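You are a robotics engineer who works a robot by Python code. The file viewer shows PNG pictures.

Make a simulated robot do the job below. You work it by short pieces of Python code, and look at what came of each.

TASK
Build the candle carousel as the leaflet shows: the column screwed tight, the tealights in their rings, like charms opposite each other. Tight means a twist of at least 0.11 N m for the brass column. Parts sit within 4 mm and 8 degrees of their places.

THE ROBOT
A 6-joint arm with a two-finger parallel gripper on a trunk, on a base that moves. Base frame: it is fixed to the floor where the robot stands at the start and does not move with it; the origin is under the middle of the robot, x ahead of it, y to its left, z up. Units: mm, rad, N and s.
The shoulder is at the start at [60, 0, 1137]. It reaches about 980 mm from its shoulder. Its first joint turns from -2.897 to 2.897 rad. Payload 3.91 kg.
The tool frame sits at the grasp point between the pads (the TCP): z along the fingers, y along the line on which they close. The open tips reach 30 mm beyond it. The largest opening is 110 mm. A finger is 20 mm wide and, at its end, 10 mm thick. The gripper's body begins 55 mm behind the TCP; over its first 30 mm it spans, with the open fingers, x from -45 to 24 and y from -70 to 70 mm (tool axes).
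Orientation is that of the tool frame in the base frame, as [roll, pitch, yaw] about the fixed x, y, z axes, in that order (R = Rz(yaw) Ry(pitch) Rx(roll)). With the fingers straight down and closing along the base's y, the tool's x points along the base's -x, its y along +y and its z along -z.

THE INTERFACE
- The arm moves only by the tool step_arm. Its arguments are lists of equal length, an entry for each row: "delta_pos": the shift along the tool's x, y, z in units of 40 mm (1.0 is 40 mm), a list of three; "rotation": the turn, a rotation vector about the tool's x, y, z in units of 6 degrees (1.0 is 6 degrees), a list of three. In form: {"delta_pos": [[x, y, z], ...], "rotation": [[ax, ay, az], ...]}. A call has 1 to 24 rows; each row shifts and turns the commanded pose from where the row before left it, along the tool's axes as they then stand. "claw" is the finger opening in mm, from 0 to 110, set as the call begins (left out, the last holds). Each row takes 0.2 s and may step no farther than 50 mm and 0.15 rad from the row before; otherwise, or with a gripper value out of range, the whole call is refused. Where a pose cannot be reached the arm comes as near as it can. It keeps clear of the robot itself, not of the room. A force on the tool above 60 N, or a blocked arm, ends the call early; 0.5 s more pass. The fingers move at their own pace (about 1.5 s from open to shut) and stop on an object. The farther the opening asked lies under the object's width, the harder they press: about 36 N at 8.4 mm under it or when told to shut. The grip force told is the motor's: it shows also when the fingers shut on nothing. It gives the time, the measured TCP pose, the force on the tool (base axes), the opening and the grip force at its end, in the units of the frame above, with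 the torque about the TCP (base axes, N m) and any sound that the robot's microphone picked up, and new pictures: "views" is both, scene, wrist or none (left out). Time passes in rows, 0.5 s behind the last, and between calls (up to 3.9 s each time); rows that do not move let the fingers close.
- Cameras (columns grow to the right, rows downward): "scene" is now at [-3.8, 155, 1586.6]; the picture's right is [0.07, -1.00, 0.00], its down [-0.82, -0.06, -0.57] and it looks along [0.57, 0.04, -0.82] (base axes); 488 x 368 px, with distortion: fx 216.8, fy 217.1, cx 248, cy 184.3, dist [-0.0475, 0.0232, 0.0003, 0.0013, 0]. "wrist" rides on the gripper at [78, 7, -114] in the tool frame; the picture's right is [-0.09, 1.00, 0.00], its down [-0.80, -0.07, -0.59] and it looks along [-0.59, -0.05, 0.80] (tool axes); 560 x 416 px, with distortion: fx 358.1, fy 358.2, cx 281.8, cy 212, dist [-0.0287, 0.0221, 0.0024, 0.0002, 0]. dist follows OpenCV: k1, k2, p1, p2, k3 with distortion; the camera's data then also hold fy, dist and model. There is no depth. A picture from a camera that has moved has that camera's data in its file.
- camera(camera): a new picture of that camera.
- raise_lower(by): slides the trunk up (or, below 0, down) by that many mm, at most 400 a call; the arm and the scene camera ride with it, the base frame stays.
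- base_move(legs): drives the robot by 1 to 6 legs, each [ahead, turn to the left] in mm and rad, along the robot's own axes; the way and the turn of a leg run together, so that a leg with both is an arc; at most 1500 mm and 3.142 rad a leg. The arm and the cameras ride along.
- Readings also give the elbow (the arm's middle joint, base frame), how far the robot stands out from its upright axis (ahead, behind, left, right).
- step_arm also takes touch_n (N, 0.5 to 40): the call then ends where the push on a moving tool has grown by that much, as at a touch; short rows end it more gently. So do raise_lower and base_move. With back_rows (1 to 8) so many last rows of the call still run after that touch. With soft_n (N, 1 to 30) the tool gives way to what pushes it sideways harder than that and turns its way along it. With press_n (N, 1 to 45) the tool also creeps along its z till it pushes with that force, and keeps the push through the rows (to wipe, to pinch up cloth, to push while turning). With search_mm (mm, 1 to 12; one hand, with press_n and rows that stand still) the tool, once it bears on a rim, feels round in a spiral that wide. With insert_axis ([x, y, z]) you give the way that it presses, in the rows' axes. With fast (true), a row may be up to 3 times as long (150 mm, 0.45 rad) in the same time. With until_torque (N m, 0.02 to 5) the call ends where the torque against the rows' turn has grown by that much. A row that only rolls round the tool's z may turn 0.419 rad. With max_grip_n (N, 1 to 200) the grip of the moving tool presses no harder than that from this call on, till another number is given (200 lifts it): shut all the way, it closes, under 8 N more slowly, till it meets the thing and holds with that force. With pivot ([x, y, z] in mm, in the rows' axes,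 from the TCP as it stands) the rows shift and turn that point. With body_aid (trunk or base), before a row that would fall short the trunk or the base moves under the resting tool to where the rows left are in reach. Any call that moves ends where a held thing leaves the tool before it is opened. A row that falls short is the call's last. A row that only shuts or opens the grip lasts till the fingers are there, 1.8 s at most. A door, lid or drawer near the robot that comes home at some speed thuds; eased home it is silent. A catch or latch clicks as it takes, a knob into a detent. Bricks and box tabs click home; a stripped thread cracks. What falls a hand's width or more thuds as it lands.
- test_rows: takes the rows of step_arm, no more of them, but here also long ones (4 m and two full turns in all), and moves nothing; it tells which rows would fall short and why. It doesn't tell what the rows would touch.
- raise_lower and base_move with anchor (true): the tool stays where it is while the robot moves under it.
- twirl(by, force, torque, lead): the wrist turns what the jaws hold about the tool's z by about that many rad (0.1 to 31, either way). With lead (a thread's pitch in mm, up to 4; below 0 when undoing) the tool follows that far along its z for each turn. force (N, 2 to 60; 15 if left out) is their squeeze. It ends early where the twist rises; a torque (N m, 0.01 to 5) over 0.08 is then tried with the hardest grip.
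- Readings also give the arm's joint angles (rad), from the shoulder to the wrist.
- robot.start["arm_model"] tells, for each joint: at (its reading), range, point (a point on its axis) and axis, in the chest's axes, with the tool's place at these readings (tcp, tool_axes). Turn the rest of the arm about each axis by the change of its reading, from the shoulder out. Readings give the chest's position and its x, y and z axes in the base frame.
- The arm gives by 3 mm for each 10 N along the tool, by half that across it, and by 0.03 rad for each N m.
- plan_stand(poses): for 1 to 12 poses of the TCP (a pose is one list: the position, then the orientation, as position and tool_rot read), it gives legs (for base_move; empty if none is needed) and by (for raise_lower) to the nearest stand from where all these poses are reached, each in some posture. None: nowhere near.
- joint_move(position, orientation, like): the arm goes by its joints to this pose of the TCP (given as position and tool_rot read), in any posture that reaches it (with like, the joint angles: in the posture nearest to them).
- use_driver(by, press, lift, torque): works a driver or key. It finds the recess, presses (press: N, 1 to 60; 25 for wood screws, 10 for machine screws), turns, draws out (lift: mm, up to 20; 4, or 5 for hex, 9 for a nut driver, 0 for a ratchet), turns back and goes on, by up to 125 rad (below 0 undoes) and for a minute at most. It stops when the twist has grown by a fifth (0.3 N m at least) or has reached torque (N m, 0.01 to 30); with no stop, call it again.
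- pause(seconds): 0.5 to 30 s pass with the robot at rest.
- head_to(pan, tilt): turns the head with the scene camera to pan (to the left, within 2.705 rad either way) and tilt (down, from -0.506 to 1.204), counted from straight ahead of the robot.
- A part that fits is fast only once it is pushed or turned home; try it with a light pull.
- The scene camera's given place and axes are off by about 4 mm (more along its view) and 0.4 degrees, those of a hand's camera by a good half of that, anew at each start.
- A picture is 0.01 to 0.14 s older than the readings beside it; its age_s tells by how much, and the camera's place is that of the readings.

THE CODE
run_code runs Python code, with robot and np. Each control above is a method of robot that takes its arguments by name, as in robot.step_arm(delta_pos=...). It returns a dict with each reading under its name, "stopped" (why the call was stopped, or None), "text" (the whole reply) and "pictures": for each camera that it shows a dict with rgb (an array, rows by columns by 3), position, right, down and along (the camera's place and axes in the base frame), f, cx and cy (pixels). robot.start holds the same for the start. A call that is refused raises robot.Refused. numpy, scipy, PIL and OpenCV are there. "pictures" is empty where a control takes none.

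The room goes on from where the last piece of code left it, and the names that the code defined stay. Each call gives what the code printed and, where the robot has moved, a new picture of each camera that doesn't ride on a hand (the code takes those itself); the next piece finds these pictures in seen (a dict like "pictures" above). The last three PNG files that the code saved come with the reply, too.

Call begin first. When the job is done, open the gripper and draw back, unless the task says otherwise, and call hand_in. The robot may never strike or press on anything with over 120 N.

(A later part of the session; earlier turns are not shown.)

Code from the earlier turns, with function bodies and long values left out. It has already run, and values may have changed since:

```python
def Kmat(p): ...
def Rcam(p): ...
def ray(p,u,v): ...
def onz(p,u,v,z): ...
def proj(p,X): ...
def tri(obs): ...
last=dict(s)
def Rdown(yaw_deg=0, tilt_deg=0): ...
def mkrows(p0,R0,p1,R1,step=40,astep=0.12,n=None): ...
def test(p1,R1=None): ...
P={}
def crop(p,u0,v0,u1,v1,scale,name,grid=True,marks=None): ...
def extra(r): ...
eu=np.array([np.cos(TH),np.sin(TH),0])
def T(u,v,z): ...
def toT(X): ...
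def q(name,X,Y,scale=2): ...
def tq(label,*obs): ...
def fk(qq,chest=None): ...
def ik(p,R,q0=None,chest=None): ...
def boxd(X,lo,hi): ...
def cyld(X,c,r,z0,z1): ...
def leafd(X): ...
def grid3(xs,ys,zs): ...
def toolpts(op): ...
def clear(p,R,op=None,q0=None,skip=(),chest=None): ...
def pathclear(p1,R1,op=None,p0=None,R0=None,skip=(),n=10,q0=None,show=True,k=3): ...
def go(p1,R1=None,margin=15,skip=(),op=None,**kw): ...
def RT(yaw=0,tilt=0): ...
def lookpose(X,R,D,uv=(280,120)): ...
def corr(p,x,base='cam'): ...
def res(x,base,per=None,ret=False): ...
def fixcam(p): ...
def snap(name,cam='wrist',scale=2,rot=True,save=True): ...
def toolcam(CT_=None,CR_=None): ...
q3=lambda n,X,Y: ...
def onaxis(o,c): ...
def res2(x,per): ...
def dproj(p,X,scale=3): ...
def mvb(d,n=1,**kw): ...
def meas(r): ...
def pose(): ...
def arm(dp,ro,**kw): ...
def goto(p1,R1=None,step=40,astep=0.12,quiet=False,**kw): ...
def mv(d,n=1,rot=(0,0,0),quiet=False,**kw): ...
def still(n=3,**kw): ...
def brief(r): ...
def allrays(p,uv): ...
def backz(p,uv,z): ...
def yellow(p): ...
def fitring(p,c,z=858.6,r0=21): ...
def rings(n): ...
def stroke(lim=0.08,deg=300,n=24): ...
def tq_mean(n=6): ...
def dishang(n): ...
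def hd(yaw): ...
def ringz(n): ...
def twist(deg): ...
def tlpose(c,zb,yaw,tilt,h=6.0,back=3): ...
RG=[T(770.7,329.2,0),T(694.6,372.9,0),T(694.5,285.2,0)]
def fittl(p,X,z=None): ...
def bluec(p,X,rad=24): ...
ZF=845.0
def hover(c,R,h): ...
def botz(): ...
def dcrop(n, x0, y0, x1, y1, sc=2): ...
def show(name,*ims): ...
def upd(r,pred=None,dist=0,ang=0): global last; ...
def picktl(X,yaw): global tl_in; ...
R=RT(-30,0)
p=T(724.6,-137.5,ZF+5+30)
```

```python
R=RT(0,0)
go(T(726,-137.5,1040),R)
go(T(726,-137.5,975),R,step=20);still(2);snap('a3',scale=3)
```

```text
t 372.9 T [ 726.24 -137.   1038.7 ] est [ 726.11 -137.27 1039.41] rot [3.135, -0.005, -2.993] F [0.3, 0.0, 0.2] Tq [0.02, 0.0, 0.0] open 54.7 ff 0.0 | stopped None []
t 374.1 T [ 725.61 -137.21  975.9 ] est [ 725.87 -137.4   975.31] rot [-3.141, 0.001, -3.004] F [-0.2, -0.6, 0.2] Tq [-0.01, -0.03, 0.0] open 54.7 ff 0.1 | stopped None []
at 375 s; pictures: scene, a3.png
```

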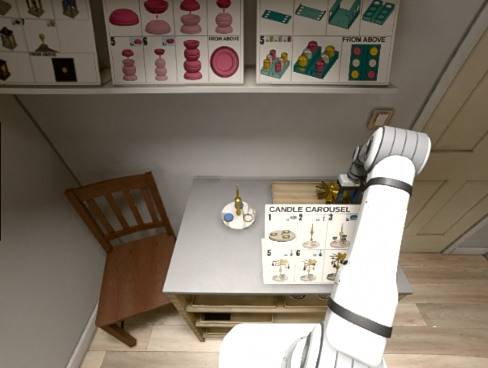

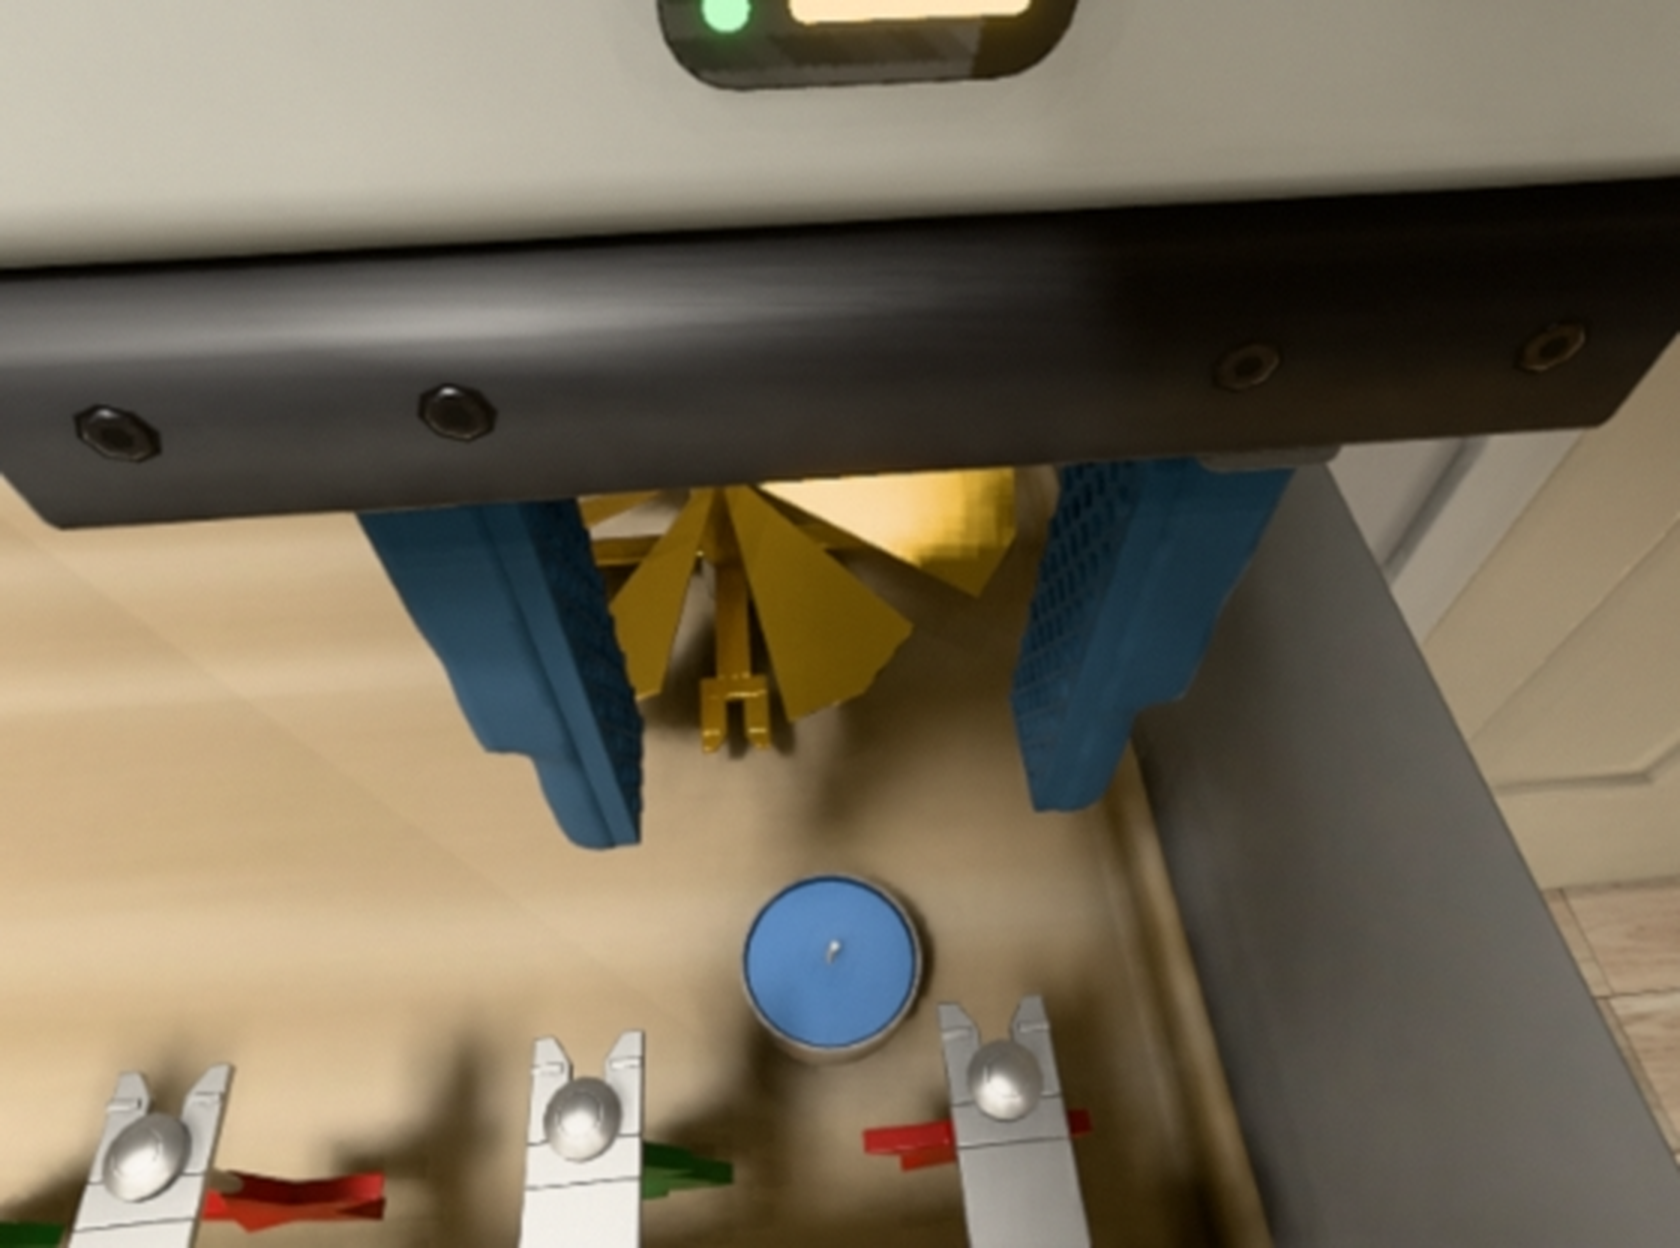

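```python
P['f1']=P['a3']
X,rr,e=fittl(P['a3'],T(724.6,-137.5,860.4));print(toT(X),rr,e)
print('fork tips',[toT(onz(*q3('f1',*xy),918)) for xy in[(540,1038),(640,1031),(942,1004),(1040,996)]])
go(np.array([X[0],X[1],905])+1.5*eu,R,step=14,margin=8);still(2);snap('a4',scale=2)
go(np.array([X[0],X[1],ZF+5+30])+1.5*eu,R,step=8,margin=4);still(2);snap('a5',save=False)
X,rr,e=fittl(P['a5'],X,860.4);pp,RR=pose();d=RR.T@(np.array([X[0],X[1],ZF])-pp);print('in tool',d)
if abs(d[1])>0.8 and abs(d[1])<4: mv((0,d[1],0),2)
still(8,claw=0,max_grip_n=12);brief(last)
mvb((0,0,110),8);still(2);snap('a7',scale=2)
```

```text
[ 725.74 -136.58  860.4 ] 18.02560519400584 0.06600652221336495
fork tips [array([698.42, -90.32, 918.  ]), array([ 698.11, -105.38,  918.  ]), array([ 697.88, -151.57,  918.  ]), array([ 697.63, -166.82,  918.  ])]
t 376.3 T [ 727.53 -137.18  903.8 ] est [ 727.33 -136.75  904.65] rot [-3.141, 0.001, -3.004] F [0.2, -0.1, 0.2] Tq [0.0, -0.02, -0.01] open 54.7 ff 0.1 | stopped None []
t 377.9 T [ 727.63 -137.19  879.7 ] est [ 727.34 -136.73  879.93] rot [-3.141, 0.001, -3.004] F [-1.2, -0.1, 0.5] Tq [0.01, 0.01, 0.02] open 54.7 ff 0.1 | stopped None []
in tool [ 2.12  1.48 34.92]
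t 378.9 T [ 727.52 -136.57  879.5 ] est [ 727.38 -135.54  879.83] rot [-3.141, 0.001, -3.004] F [-0.4, -1.2, 0.0] Tq [-0.02, 0.01, -0.02] open 54.7 ff 0.0 | stopped None []
t 382.1 T [ 727.27 -136.13  879.5 ] est [ 727.36 -135.67  879.76] rot [3.141, -0.002, -2.998] F [0.7, 0.0, 0.4] Tq [-0.01, -0.01, 0.0] open 36.2 ff 10.3 | stopped None ['mean force: [0.14, 0.1, -0.02]']
t 384.1 T [ 727.05 -136.3   989.2 ] est [ 727.28 -135.82  989.62] rot [3.141, 0.0, -2.998] F [-0.1, -0.8, -0.7] Tq [0.01, 0.03, 0.0] open 36.2 ff 9.9 | stopped None []
at 385 s; pictures: scene, a4.png, a7.png
```

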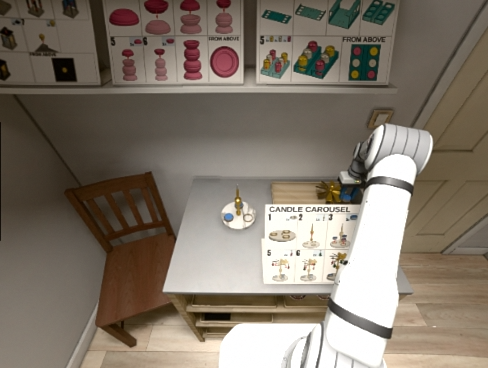

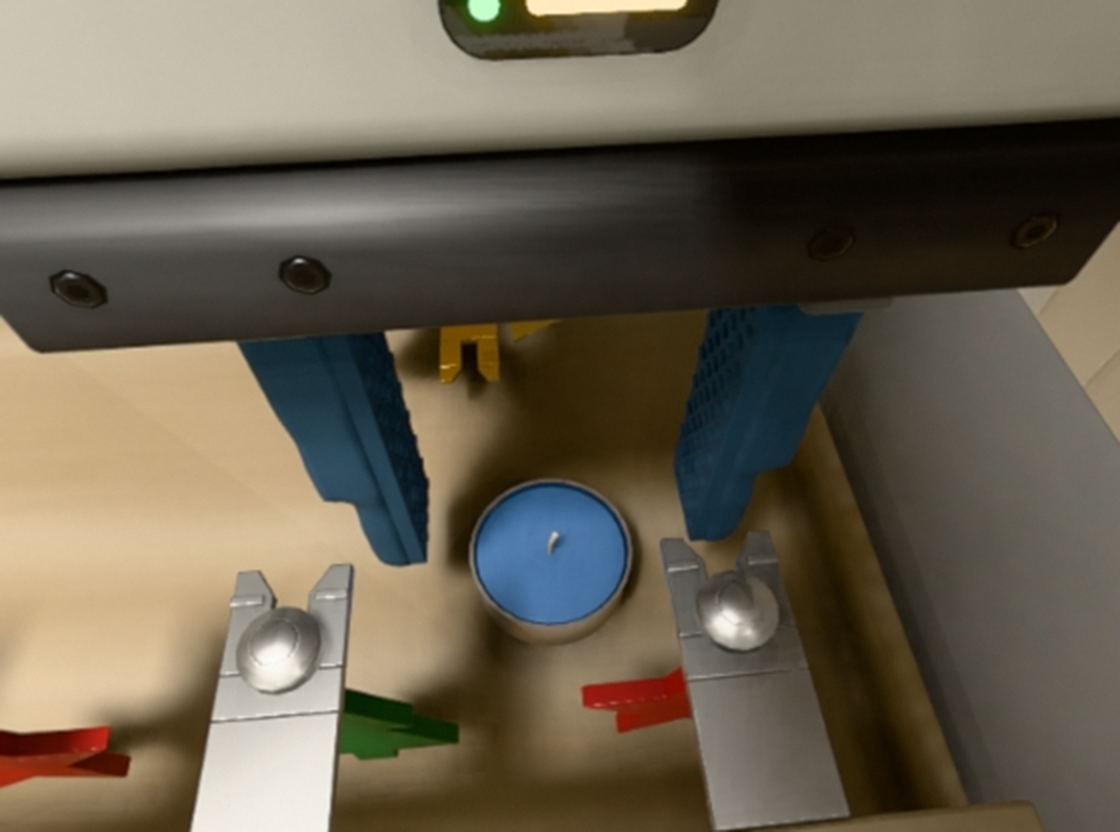

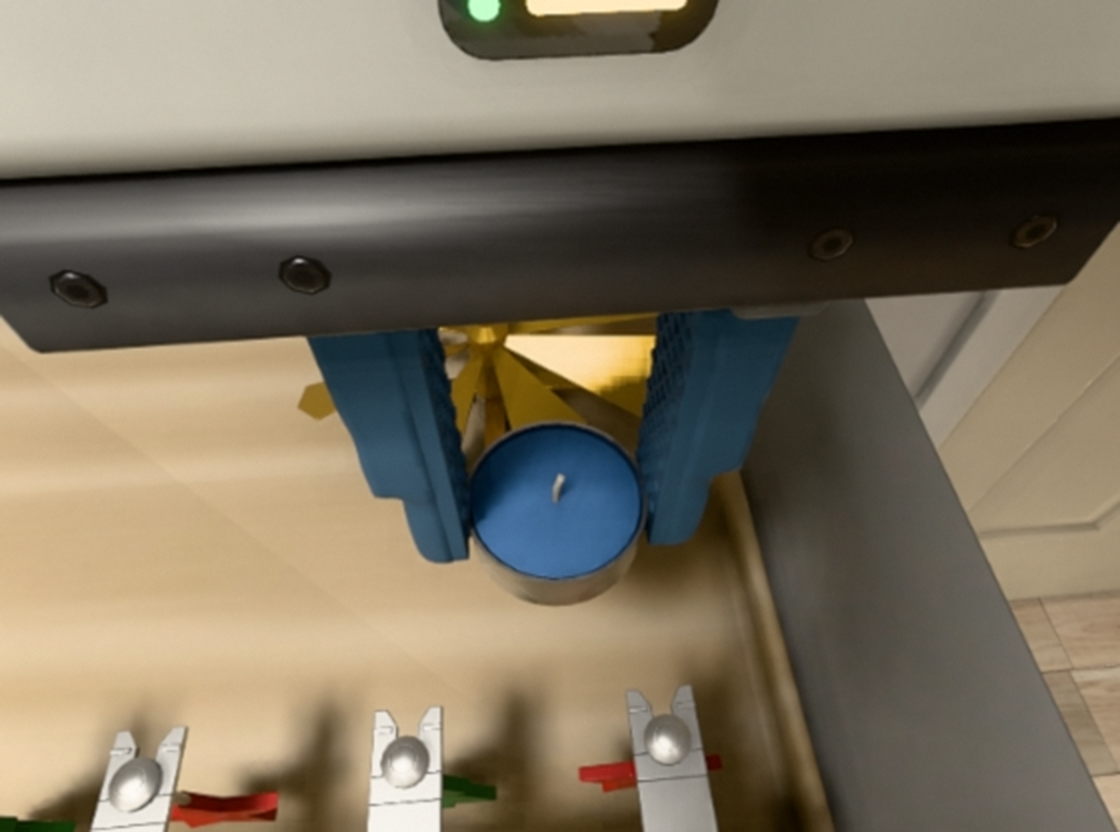

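```python
P['f2']=P['a4'];P['f3']=P['a5']
go(T(785,110,990),RT(60,0),step=30)
go(T(785,110,886),RT(60,0),step=20,margin=5)
r=mvb((0,0,-10),12,touch_n=2.2)
pp,RR=pose();X=pp+RR@[2,0,19.5];print(toT(X))
still(5,claw=54);mvb((0,0,45),4)
p,R=tlpose(X,ZF,85,30,h=7);print(clear(p,R,op=54)[0][:4])
go(p+[0,0,40],R);go(p+[0,0,25],R);still(2);snap('a3',scale=2)
X,rr,e=fittl(P['a3'],[X[0],X[1],860.4]);print(toT(X),rr,e)
```

```text
t 386.9 T [784.83 111.43 991.6 ] est [784.91 110.73 990.82] rot [-3.141, -0.004, -1.953] F [-0.3, 0.0, -0.6] Tq [0.03, -0.01, 0.0] open 36.2 ff 9.9 | stopped None []
t 388.5 T [784.82 109.91 885.6 ] est [784.93 109.97 885.85] rot [3.14, -0.002, -1.955] F [0.1, -0.3, -0.1] Tq [0.0, 0.02, 0.01] open 36.2 ff 9.8 | stopped None []
t 391.2 T [785.78 109.58 880.1 ] est [785.78 109.58 880.1 ] rot [3.14, -0.002, -1.955] F [0.0, -0.4, 1.4] Tq [0.03, 0.03, 0.0] open 36.2 ff 9.7 | stopped stopped in row 11: the force on the tool changed by as much as was asked; the commanded pose now lies on the row's line, as far along as the tool got ["stopped in row 11: the force on the tool changed by as much as was asked; the commanded pose now lies on the row's line, as far along as the tool got"]
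[784.73 107.83 860.6 ]
t 393.9 T [784.87 110.31 923.4 ] est [785.2  109.81 924.16] rot [3.14, -0.002, -1.955] F [-1.1, -0.5, -0.6] Tq [0.01, 0.06, -0.01] open 53.6 ff 0.0 | stopped None []
[(9.0, 'body', 'rack'), (9.0, 'fing', 'table'), (24.5, 'cam', 'rotor'), (38.8, 'fing', 'rack')]
t 395.6 T [783.01  97.95 921.7 ] est [783.61  98.33 922.54] rot [-3.134, 0.53, -1.509] F [-0.3, -0.3, 0.2] Tq [0.01, -0.03, 0.01] open 53.6 ff 0.0 | stopped None []
t 396.4 T [783.96  97.51 907.5 ] est [783.93  98.24 907.85] rot [3.142, 0.525, -1.515] F [-0.5, -1.5, -0.8] Tq [0.0, 0.03, -0.01] open 53.6 ff 0.0 | stopped None []
[784.45 107.28 860.4 ] 18.055518001278983 0.09125847155506848
at 397 s; pictures: scene, a3.png
```

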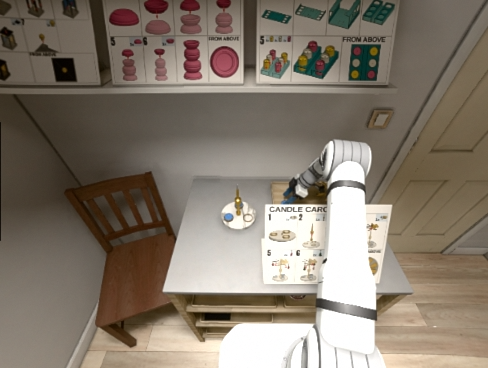

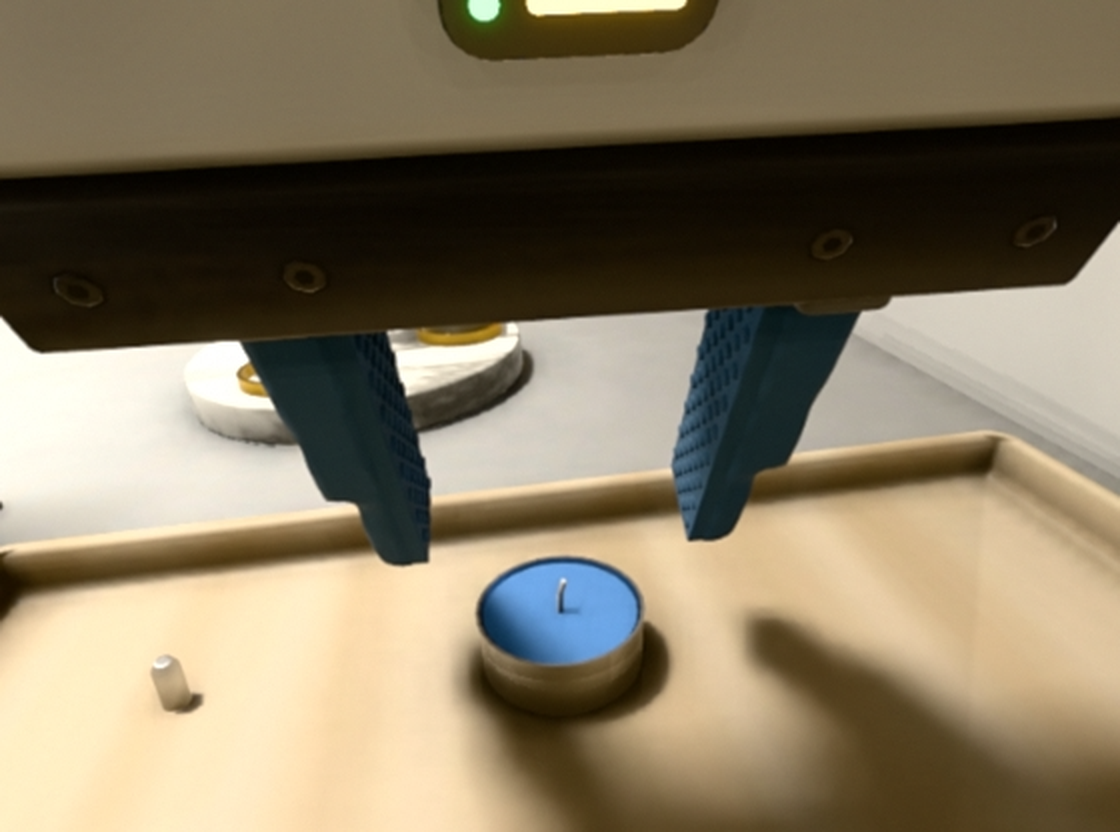

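```python
picktl(X,85)
R=RT(92,30);h=hover(RG[2],R,30)
for hh in(30,0): print(clear(hover(RG[2],R,hh),R,op=47,skip=('dish','table'))[0][:4])
go(T(770,150,980),R,margin=10)
go(h-35*hd(92)+[0,0,25],R,step=25)
go(h,R,step=12);still(2);snap('b1',scale=2)
c=fitring(P['b1'],RG[2],z=859.5);print(toT(c[0]),c[1:])
cc=0.5*(c[0]+RG[2])-0.5*hd(92)
goto(hover(cc,R,9.3),R,step=7);still(2);snap('b2',save=False);print(botz())
show('a',dcrop('b4',640,660,1040,1040),dcrop('b2',640,660,1040,1040))
```

```text
t 398.2 T [784.27  98.28 883.9 ] est [783.78  98.04 883.18] rot [3.142, 0.525, -1.515] F [-0.4, 0.1, -0.1] Tq [-0.05, -0.02, -0.01] open 53.6 ff 0.1 | stopped None []
[784.25 105.25 860.4 ] 17.843872756983817 0.08080811773940755
in tool [12.84  0.15 36.68]
t 401.8 T [784.16  98.19 883.5 ] est [783.85  98.07 883.25] rot [3.142, 0.525, -1.515] F [0.2, 0.5, 1.0] Tq [0.03, -0.02, 0.02] open 36.8 ff 10.7 | stopped None ['mean force: [0.2, 0.08, 0.43]']
t 403.0 T [783.59  99.18 924.4 ] est [783.8   98.29 923.48] rot [3.142, 0.525, -1.515] F [-0.7, -0.8, 0.4] Tq [0.02, -0.02, -0.04] open 36.8 ff 10.9 | stopped None []
[(21.7, 'fing', 'column'), (33.6, 'body', 'column'), (38.7, 'fore', 'leaflet'), (40.0, 'body', 'leaflet')]
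[(15.7, 'fing', 'column'), (25.1, 'body', 'column'), (32.8, 'fore', 'leaflet'), (35.5, 'body', 'leaflet')]
t 404.2 T [769.95 150.21 980.4 ] est [769.99 150.05 980.09] rot [-3.139, 0.522, -1.393] F [-0.3, -0.3, 0.0] Tq [-0.02, -0.02, 0.02] open 36.8 ff 10.6 | stopped None []
t 405.8 T [694.42 242.68 949.3 ] est [695.56 242.92 949.58] rot [3.141, 0.523, -1.393] F [-0.1, -0.6, 0.0] Tq [0.01, -0.02, 0.0] open 36.8 ff 10.5 | stopped None []
t 407.1 T [693.81 278.12 925.5 ] est [694.53 278.02 924.88] rot [-3.141, 0.526, -1.394] F [-0.1, -0.3, -1.0] Tq [0.01, 0.03, 0.0] open 36.8 ff 10.6 | stopped None []
[694.33 286.55 859.5 ] (np.float64(20.79935796411341), np.int64(2110))
t 408.5 T [695.04 278.24 903.4 ] est [694.76 278.18 903.86] rot [-3.141, 0.526, -1.394] F [-0.9, -0.6, 0.6] Tq [-0.03, -0.01, -0.02] open 36.8 ff 10.5 | stopped None []
[694.57 285.44 865.67]
at 409 s; pictures: scene, b1.png, a.png
```

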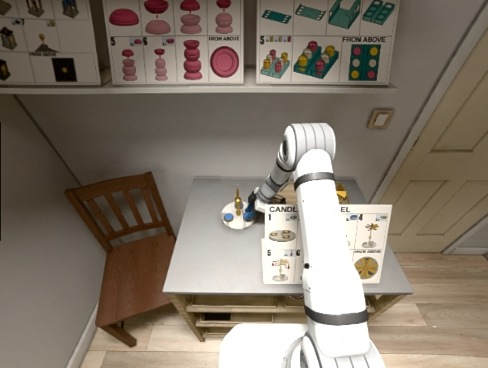

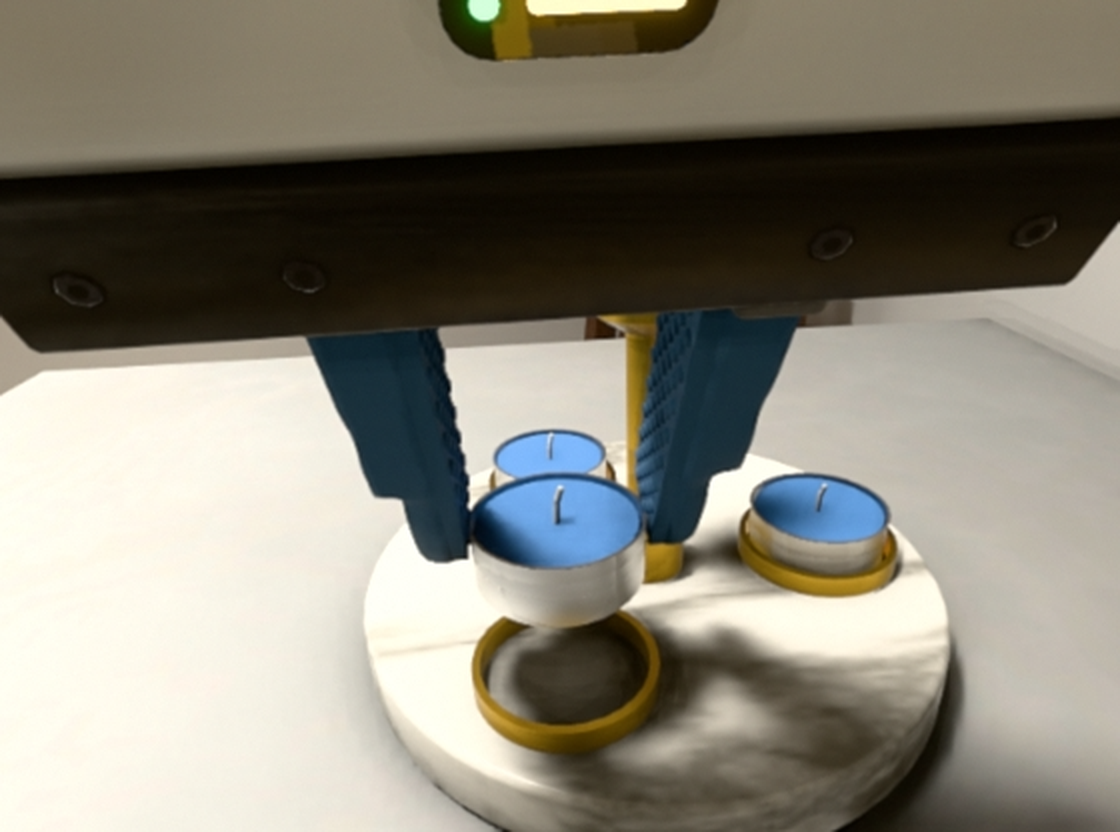

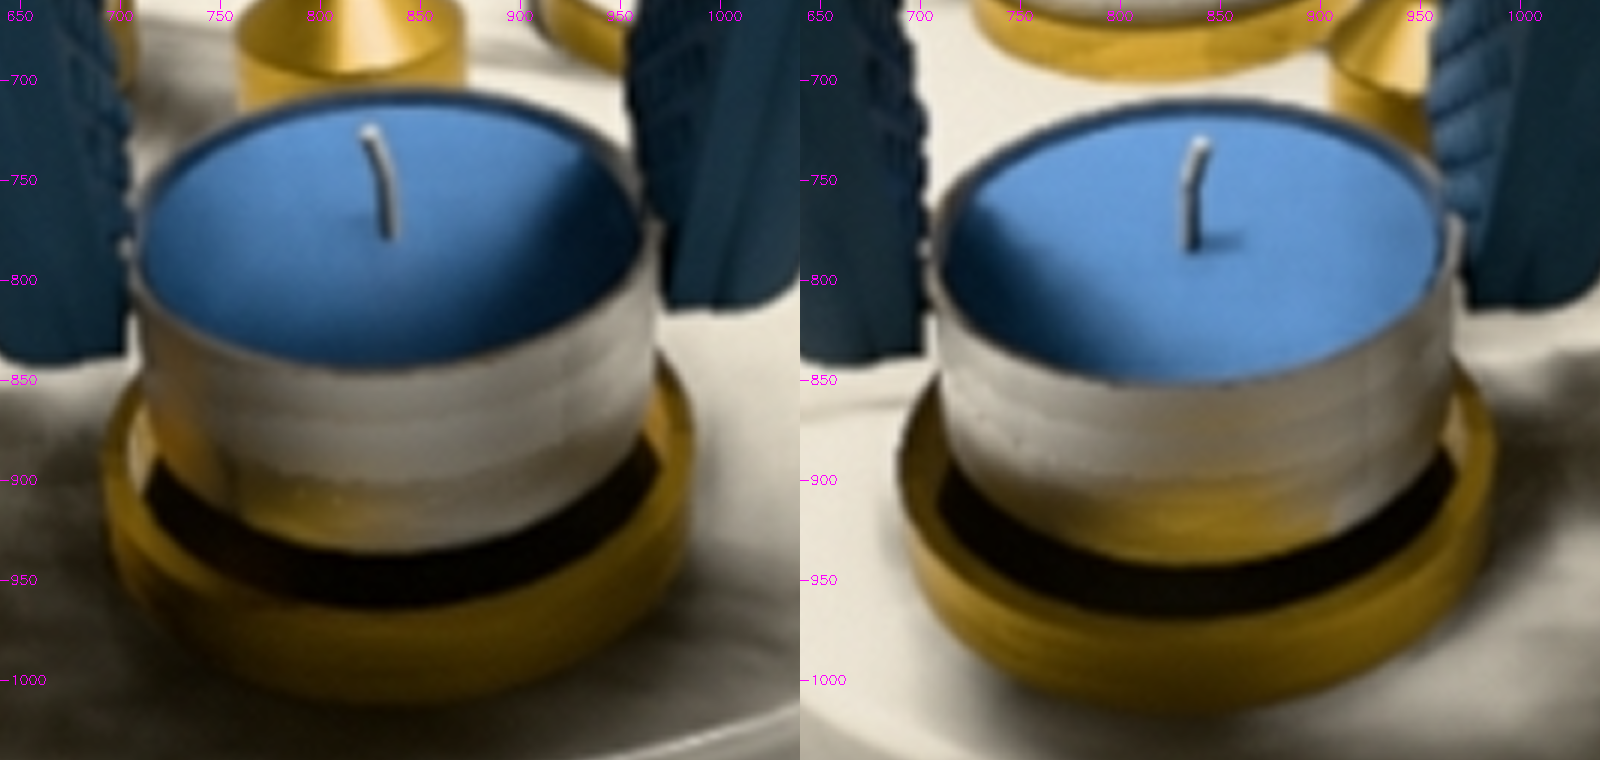

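```python
r=mvb((0,0,-12),16,touch_n=2.0);print('bottom',botz());snap('b3',save=False)
show('a',dcrop('b5',640,660,1040,1040),dcrop('b3',640,660,1040,1040))
```

```text
t 410.6 T [696.37 277.65 903.5 ] est [696.37 277.65 903.5 ] rot [-3.141, 0.526, -1.394] F [-0.9, -0.4, 0.4] Tq [-0.01, -0.02, -0.02] open 36.8 ff 10.6 | stopped stopped in row 5: the force on the tool changed by as much as was asked; the commanded pose now lies on the row's line, as far along as the tool got ["stopped in row 5: the force on the tool changed by as much as was asked; the commanded pose now lies on the row's line, as far along as the tool got"]
bottom [696.13 284.96 865.33]
at 411 s; pictures: scene, a.png
```

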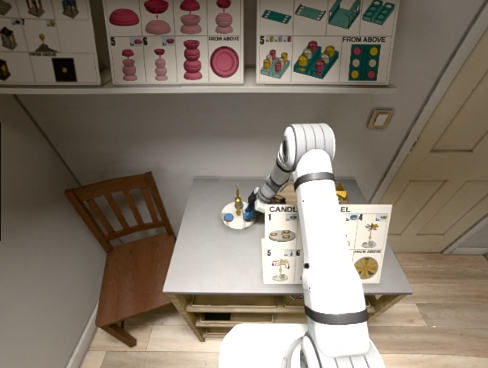

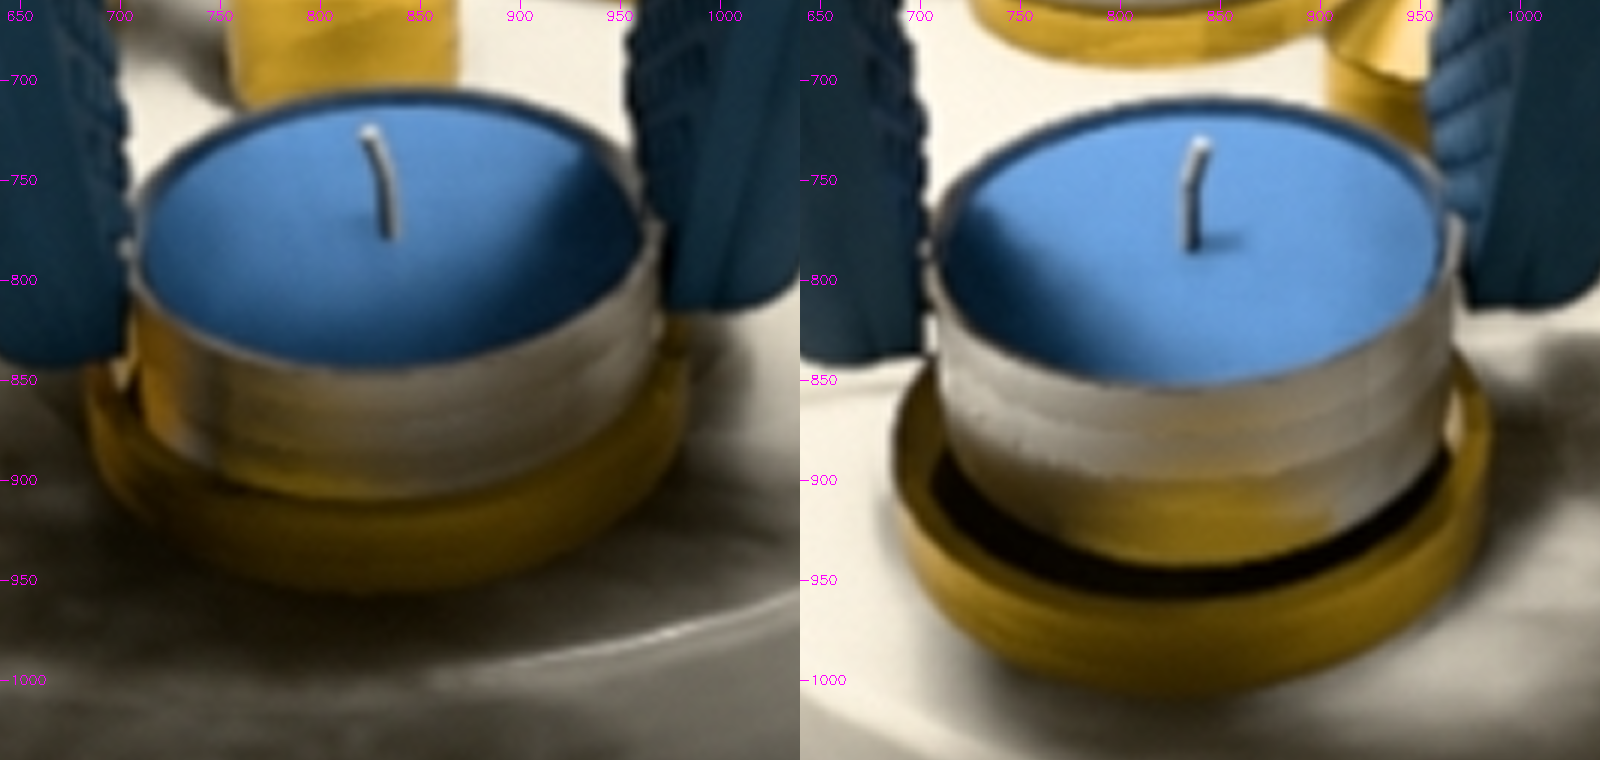

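```python
mvb((0,0,0.8),1);mv((0,0.8,0),1);mvb(-0.3*hd(92),1);snap('b2',save=False)
r=mvb((0,0,-11),15,touch_n=2.2);print('bottom',botz());snap('b3',save=False)
show('a',dcrop('b2',640,660,1040,1040),dcrop('b3',640,660,1040,1040))
```

```text
t 411.2 T [696.74 278.81 902.9 ] est [696.55 278.21 903.62] rot [-3.141, 0.526, -1.394] F [-0.2, 0.8, -0.9] Tq [-0.01, -0.02, 0.0] open 36.8 ff 10.3 | stopped None []
t 411.6 T [694.74 277.58 902.2 ] est [695.4  277.98 903.13] rot [-3.141, 0.526, -1.394] F [-0.5, 0.0, 1.0] Tq [0.01, 0.02, 0.02] open 36.8 ff 10.1 | stopped None []
t 411.9 T [694.74 277.58 902.3 ] est [695.23 277.65 902.9 ] rot [-3.141, 0.526, -1.394] F [0.1, -0.1, -0.3] Tq [-0.01, -0.01, 0.02] open 36.8 ff 10.2 | stopped None []
t 413.2 T [694.93 277.45 901.7 ] est [694.93 277.45 901.7 ] rot [-3.141, 0.526, -1.394] F [-0.7, 0.4, 0.8] Tq [0.0, 0.03, 0.0] open 36.8 ff 10.6 | stopped stopped in row 4: the force on the tool changed by as much as was asked; the commanded pose now lies on the row's line, as far along as the tool got ["stopped in row 4: the force on the tool changed by as much as was asked; the commanded pose now lies on the row's line, as far along as the tool got"]
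bottom [694.69 284.76 863.53]
at 413 s; pictures: scene, a.png
```

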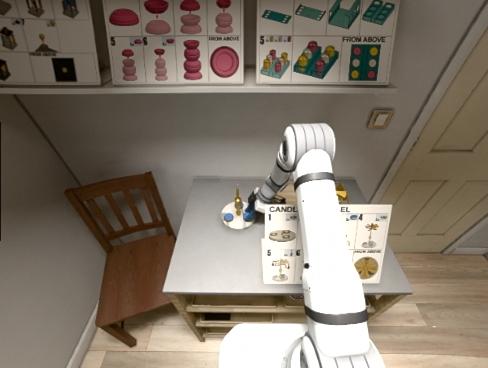

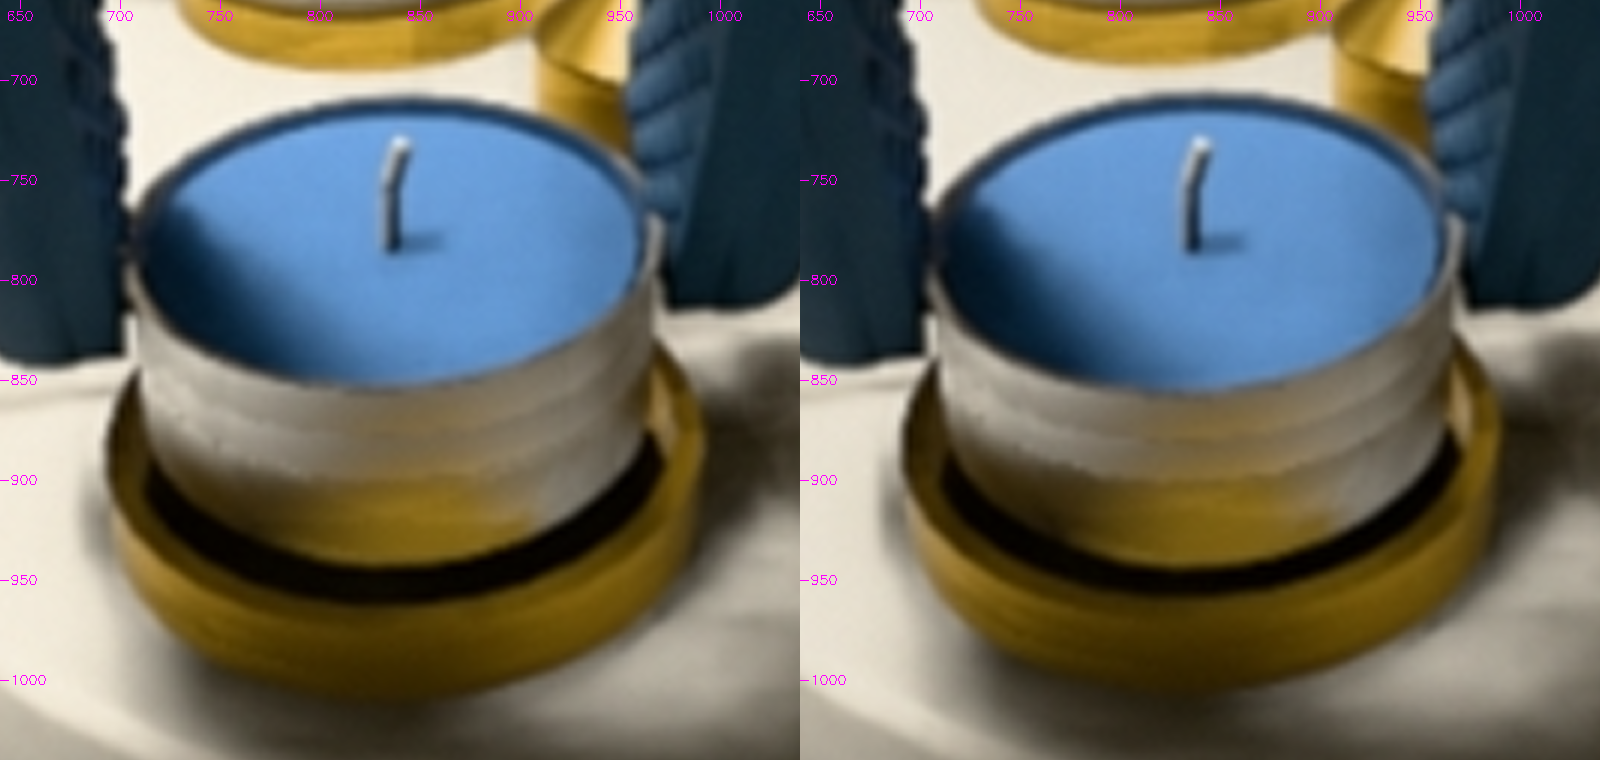

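```python
mvb((0,0,1.2),1);mvb(-2.1*hd(92),2);snap('b2',save=False)
r=mvb((0,0,-11),15,touch_n=2.2);print('bottom',botz());snap('b3',save=False)
show('a',dcrop('b2',640,660,1040,1040),dcrop('b3',640,660,1040,1040))
```

```text
t 413.6 T [694.23 277.55 902.3 ] est [694.59 277.5  902.61] rot [-3.141, 0.526, -1.394] F [0.9, 0.6, -0.4] Tq [-0.01, -0.01, 0.02] open 36.8 ff 10.4 | stopped None []
t 414.3 T [694.73 276.07 902.4 ] est [694.69 275.63 902.54] rot [-3.141, 0.526, -1.394] F [0.5, -0.5, -0.2] Tq [-0.03, -0.02, 0.02] open 36.8 ff 10.3 | stopped None []
t 417.3 T [694.55 274.78 896.1 ] est [694.55 274.78 896.1 ] rot [-3.141, 0.526, -1.394] F [-0.5, -0.5, 1.8] Tq [0.03, 0.03, 0.01] open 36.8 ff 10.9 | stopped stopped in row 12: the force on the tool changed by as much as was asked; the commanded pose now lies on the row's line, as far along as the tool got ["stopped in row 12: the force on the tool changed by as much as was asked; the commanded pose now lies on the row's line, as far along as the tool got"]
bottom [694.31 282.08 857.93]
at 417 s; pictures: scene, a.png
```

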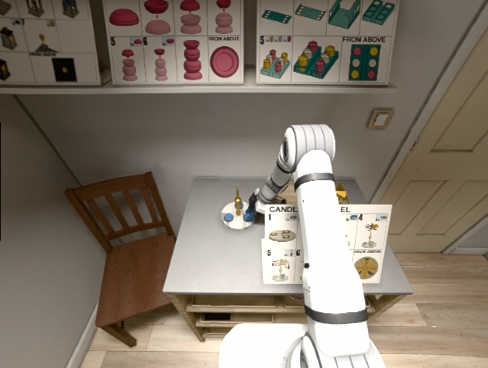

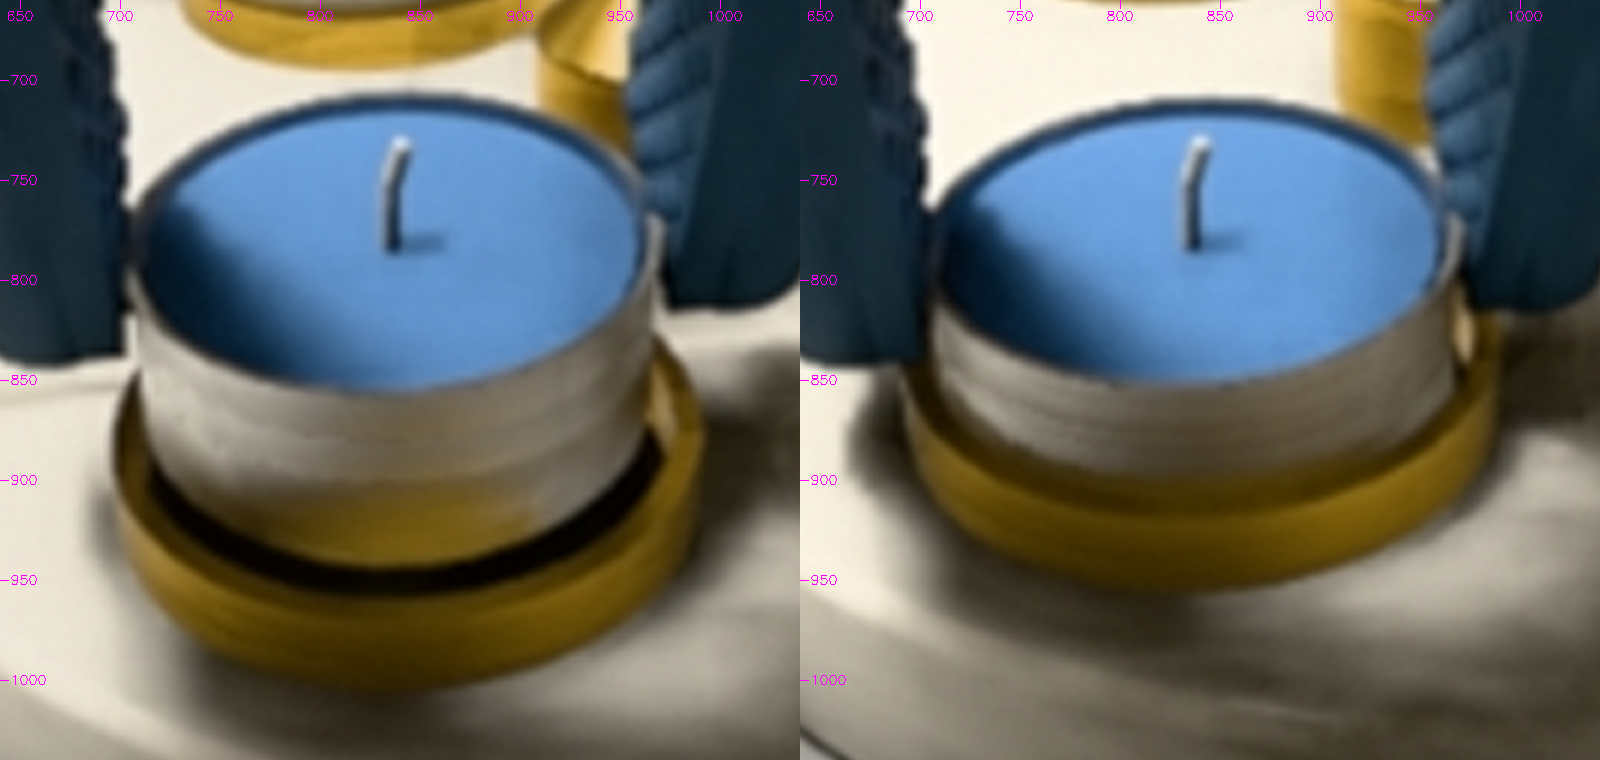

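```python
still(5,claw=46);mv((0,0,-55),6);still(2);snap('b6',scale=2)
go(T(730,170,1010),RT(92,30));go(T(760,100,1040),RT(0,0),claw=110)
go(T(770,90,1000),RT(-90,20))
X=T(684,-10,900)
for yaw,tilt,D in[(-125,45,190),(-140,40,200),(-160,30,200)]:
    R=RT(yaw,tilt);p=lookpose(X,R,D,(280,110));o,qq,e=clear(p,R);print(yaw,tilt,toT(p),o[:3],round(e,1),qq)
```

```text
t 420.2 T [696.31 247.46 942.7 ] est [695.9  247.32 943.19] rot [-3.141, 0.526, -1.394] F [0.3, 0.5, 0.0] Tq [0.0, 0.01, 0.02] open 45.7 ff 0.0 | stopped None []
t 421.7 T [ 729.47  171.02 1012.7 ] est [ 729.83  170.33 1010.86] rot [-3.14, 0.519, -1.394] F [0.0, 0.7, 0.5] Tq [-0.02, 0.0, 0.01] open 45.7 ff 0.1 | stopped None []
t 424.9 T [ 759.54  100.48 1039.5 ] est [ 759.75  100.26 1039.73] rot [3.141, 0.001, -3.002] F [0.1, -0.7, 0.5] Tq [0.0, -0.02, -0.01] open 110.1 ff 0.0 | stopped None []
t 428.1 T [ 770.57   91.44 1001.2 ] est [ 770.33   90.82 1000.69] rot [-3.136, 0.352, 1.713] F [0.8, -0.4, 0.3] Tq [0.01, -0.03, -0.02] open 110.1 ff 0.2 | stopped None []
-125 45 [705.21  20.74 952.63] [(-2.7, 'fing', 'rack'), (48.0, 'fing', 'leaflet'), (54.8, 'fing', 'rotor')] 0.0 [-0.01  1.07  0.    1.3  -0.63  1.35  2.52]
-140 40 [715.71  16.48 960.61] [(4.2, 'fing', 'rack'), (51.6, 'fing', 'rotor'), (66.4, 'fing', 'leaflet')] 0.0 [ 0.04  1.1   0.    1.16 -0.45  1.45  2.59]
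-160 30 [712.38   0.22 966.86] [(8.9, 'fing', 'rack'), (58.0, 'fing', 'rotor'), (81.3, 'fing', 'leaflet')] 0.0 [ 0.14  1.05  0.    1.18 -0.24  1.39  2.75]
at 428 s; pictures: scene, b6.png
```

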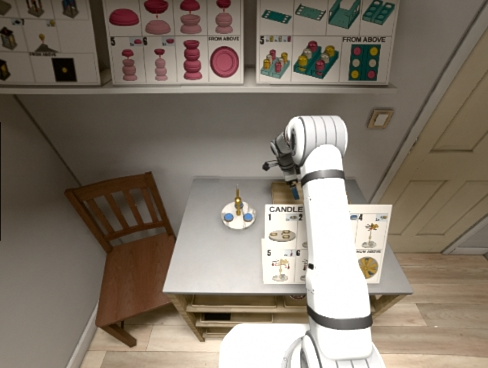

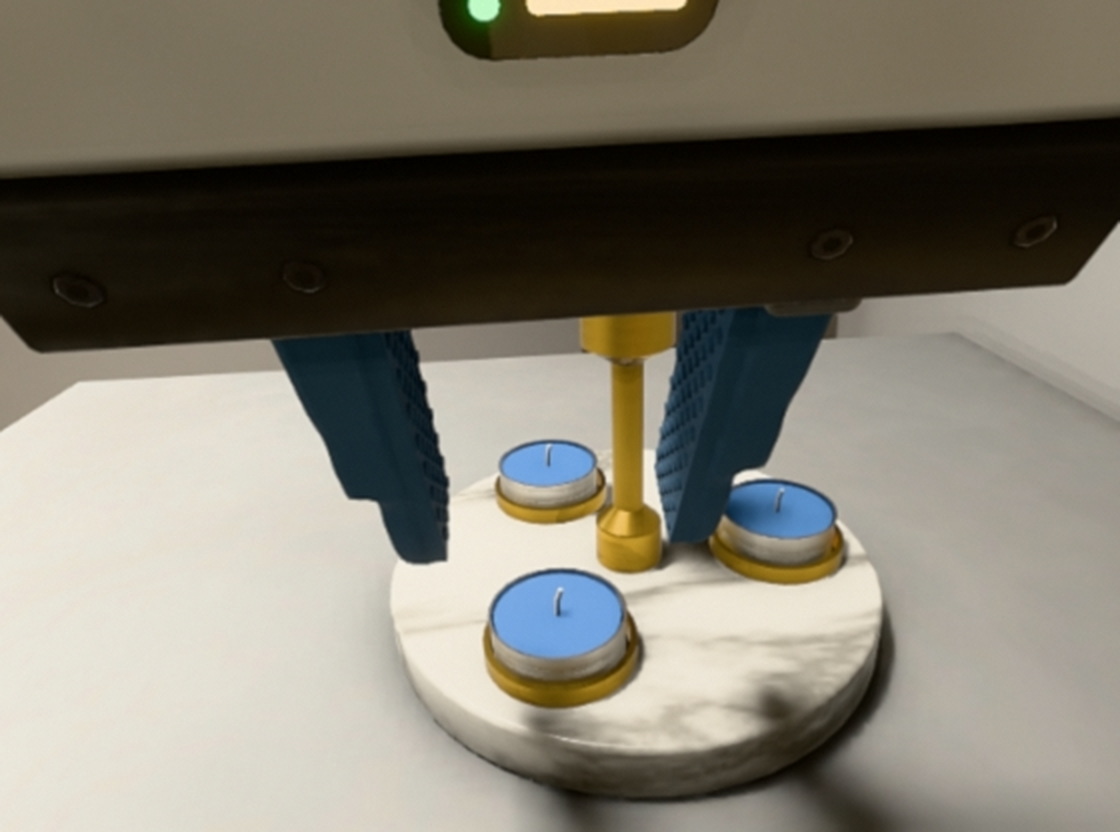

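```python
go(T(745,30,960),RT(-155,42));still(2);snap('g1',scale=3);print(last['joint angles'])
go(T(770,60,960),RT(-100,42))
go(T(805,-5,925),RT(-72,48));still(2);snap('g2',scale=3);print(last['joint angles'])
```

```text
t 430.6 T [743.78  29.5  959.2 ] est [744.37  29.74 959.59] rot [-3.14, 0.725, 0.577] F [0.2, 0.7, -0.2] Tq [0.03, -0.01, 0.0] open 110.1 ff 0.0 | stopped None []
[0.061, 1.267, 0.0, 0.806, -0.323, 1.723, 2.705]
clear [(6.2, 'fing', 'rack'), (45.4, 'fing', 'rotor'), (66.0, 'elbow', 'leaflet')] ikerr 0.0 q [-0.1   1.06  0.    1.26 -0.77  1.18  2.28]
Traceback (most recent call last):
  File "code72", line 3, in <module>
    go(T(770,60,960),RT(-100,42))
    ~~^^^^^^^^^^^^^^^^^^^^^^^^^^^
  File "code13", line 49, in go
    pathclear(p1,R1,op=op,skip=skip); raise RuntimeError('path not clear')
                                      ^^^^^^^^^^^^^^^^^^^^^^^^^^^^^^^^^^^^
RuntimeError: path not clear
at 431 s; pictures: scene, g1.png
```

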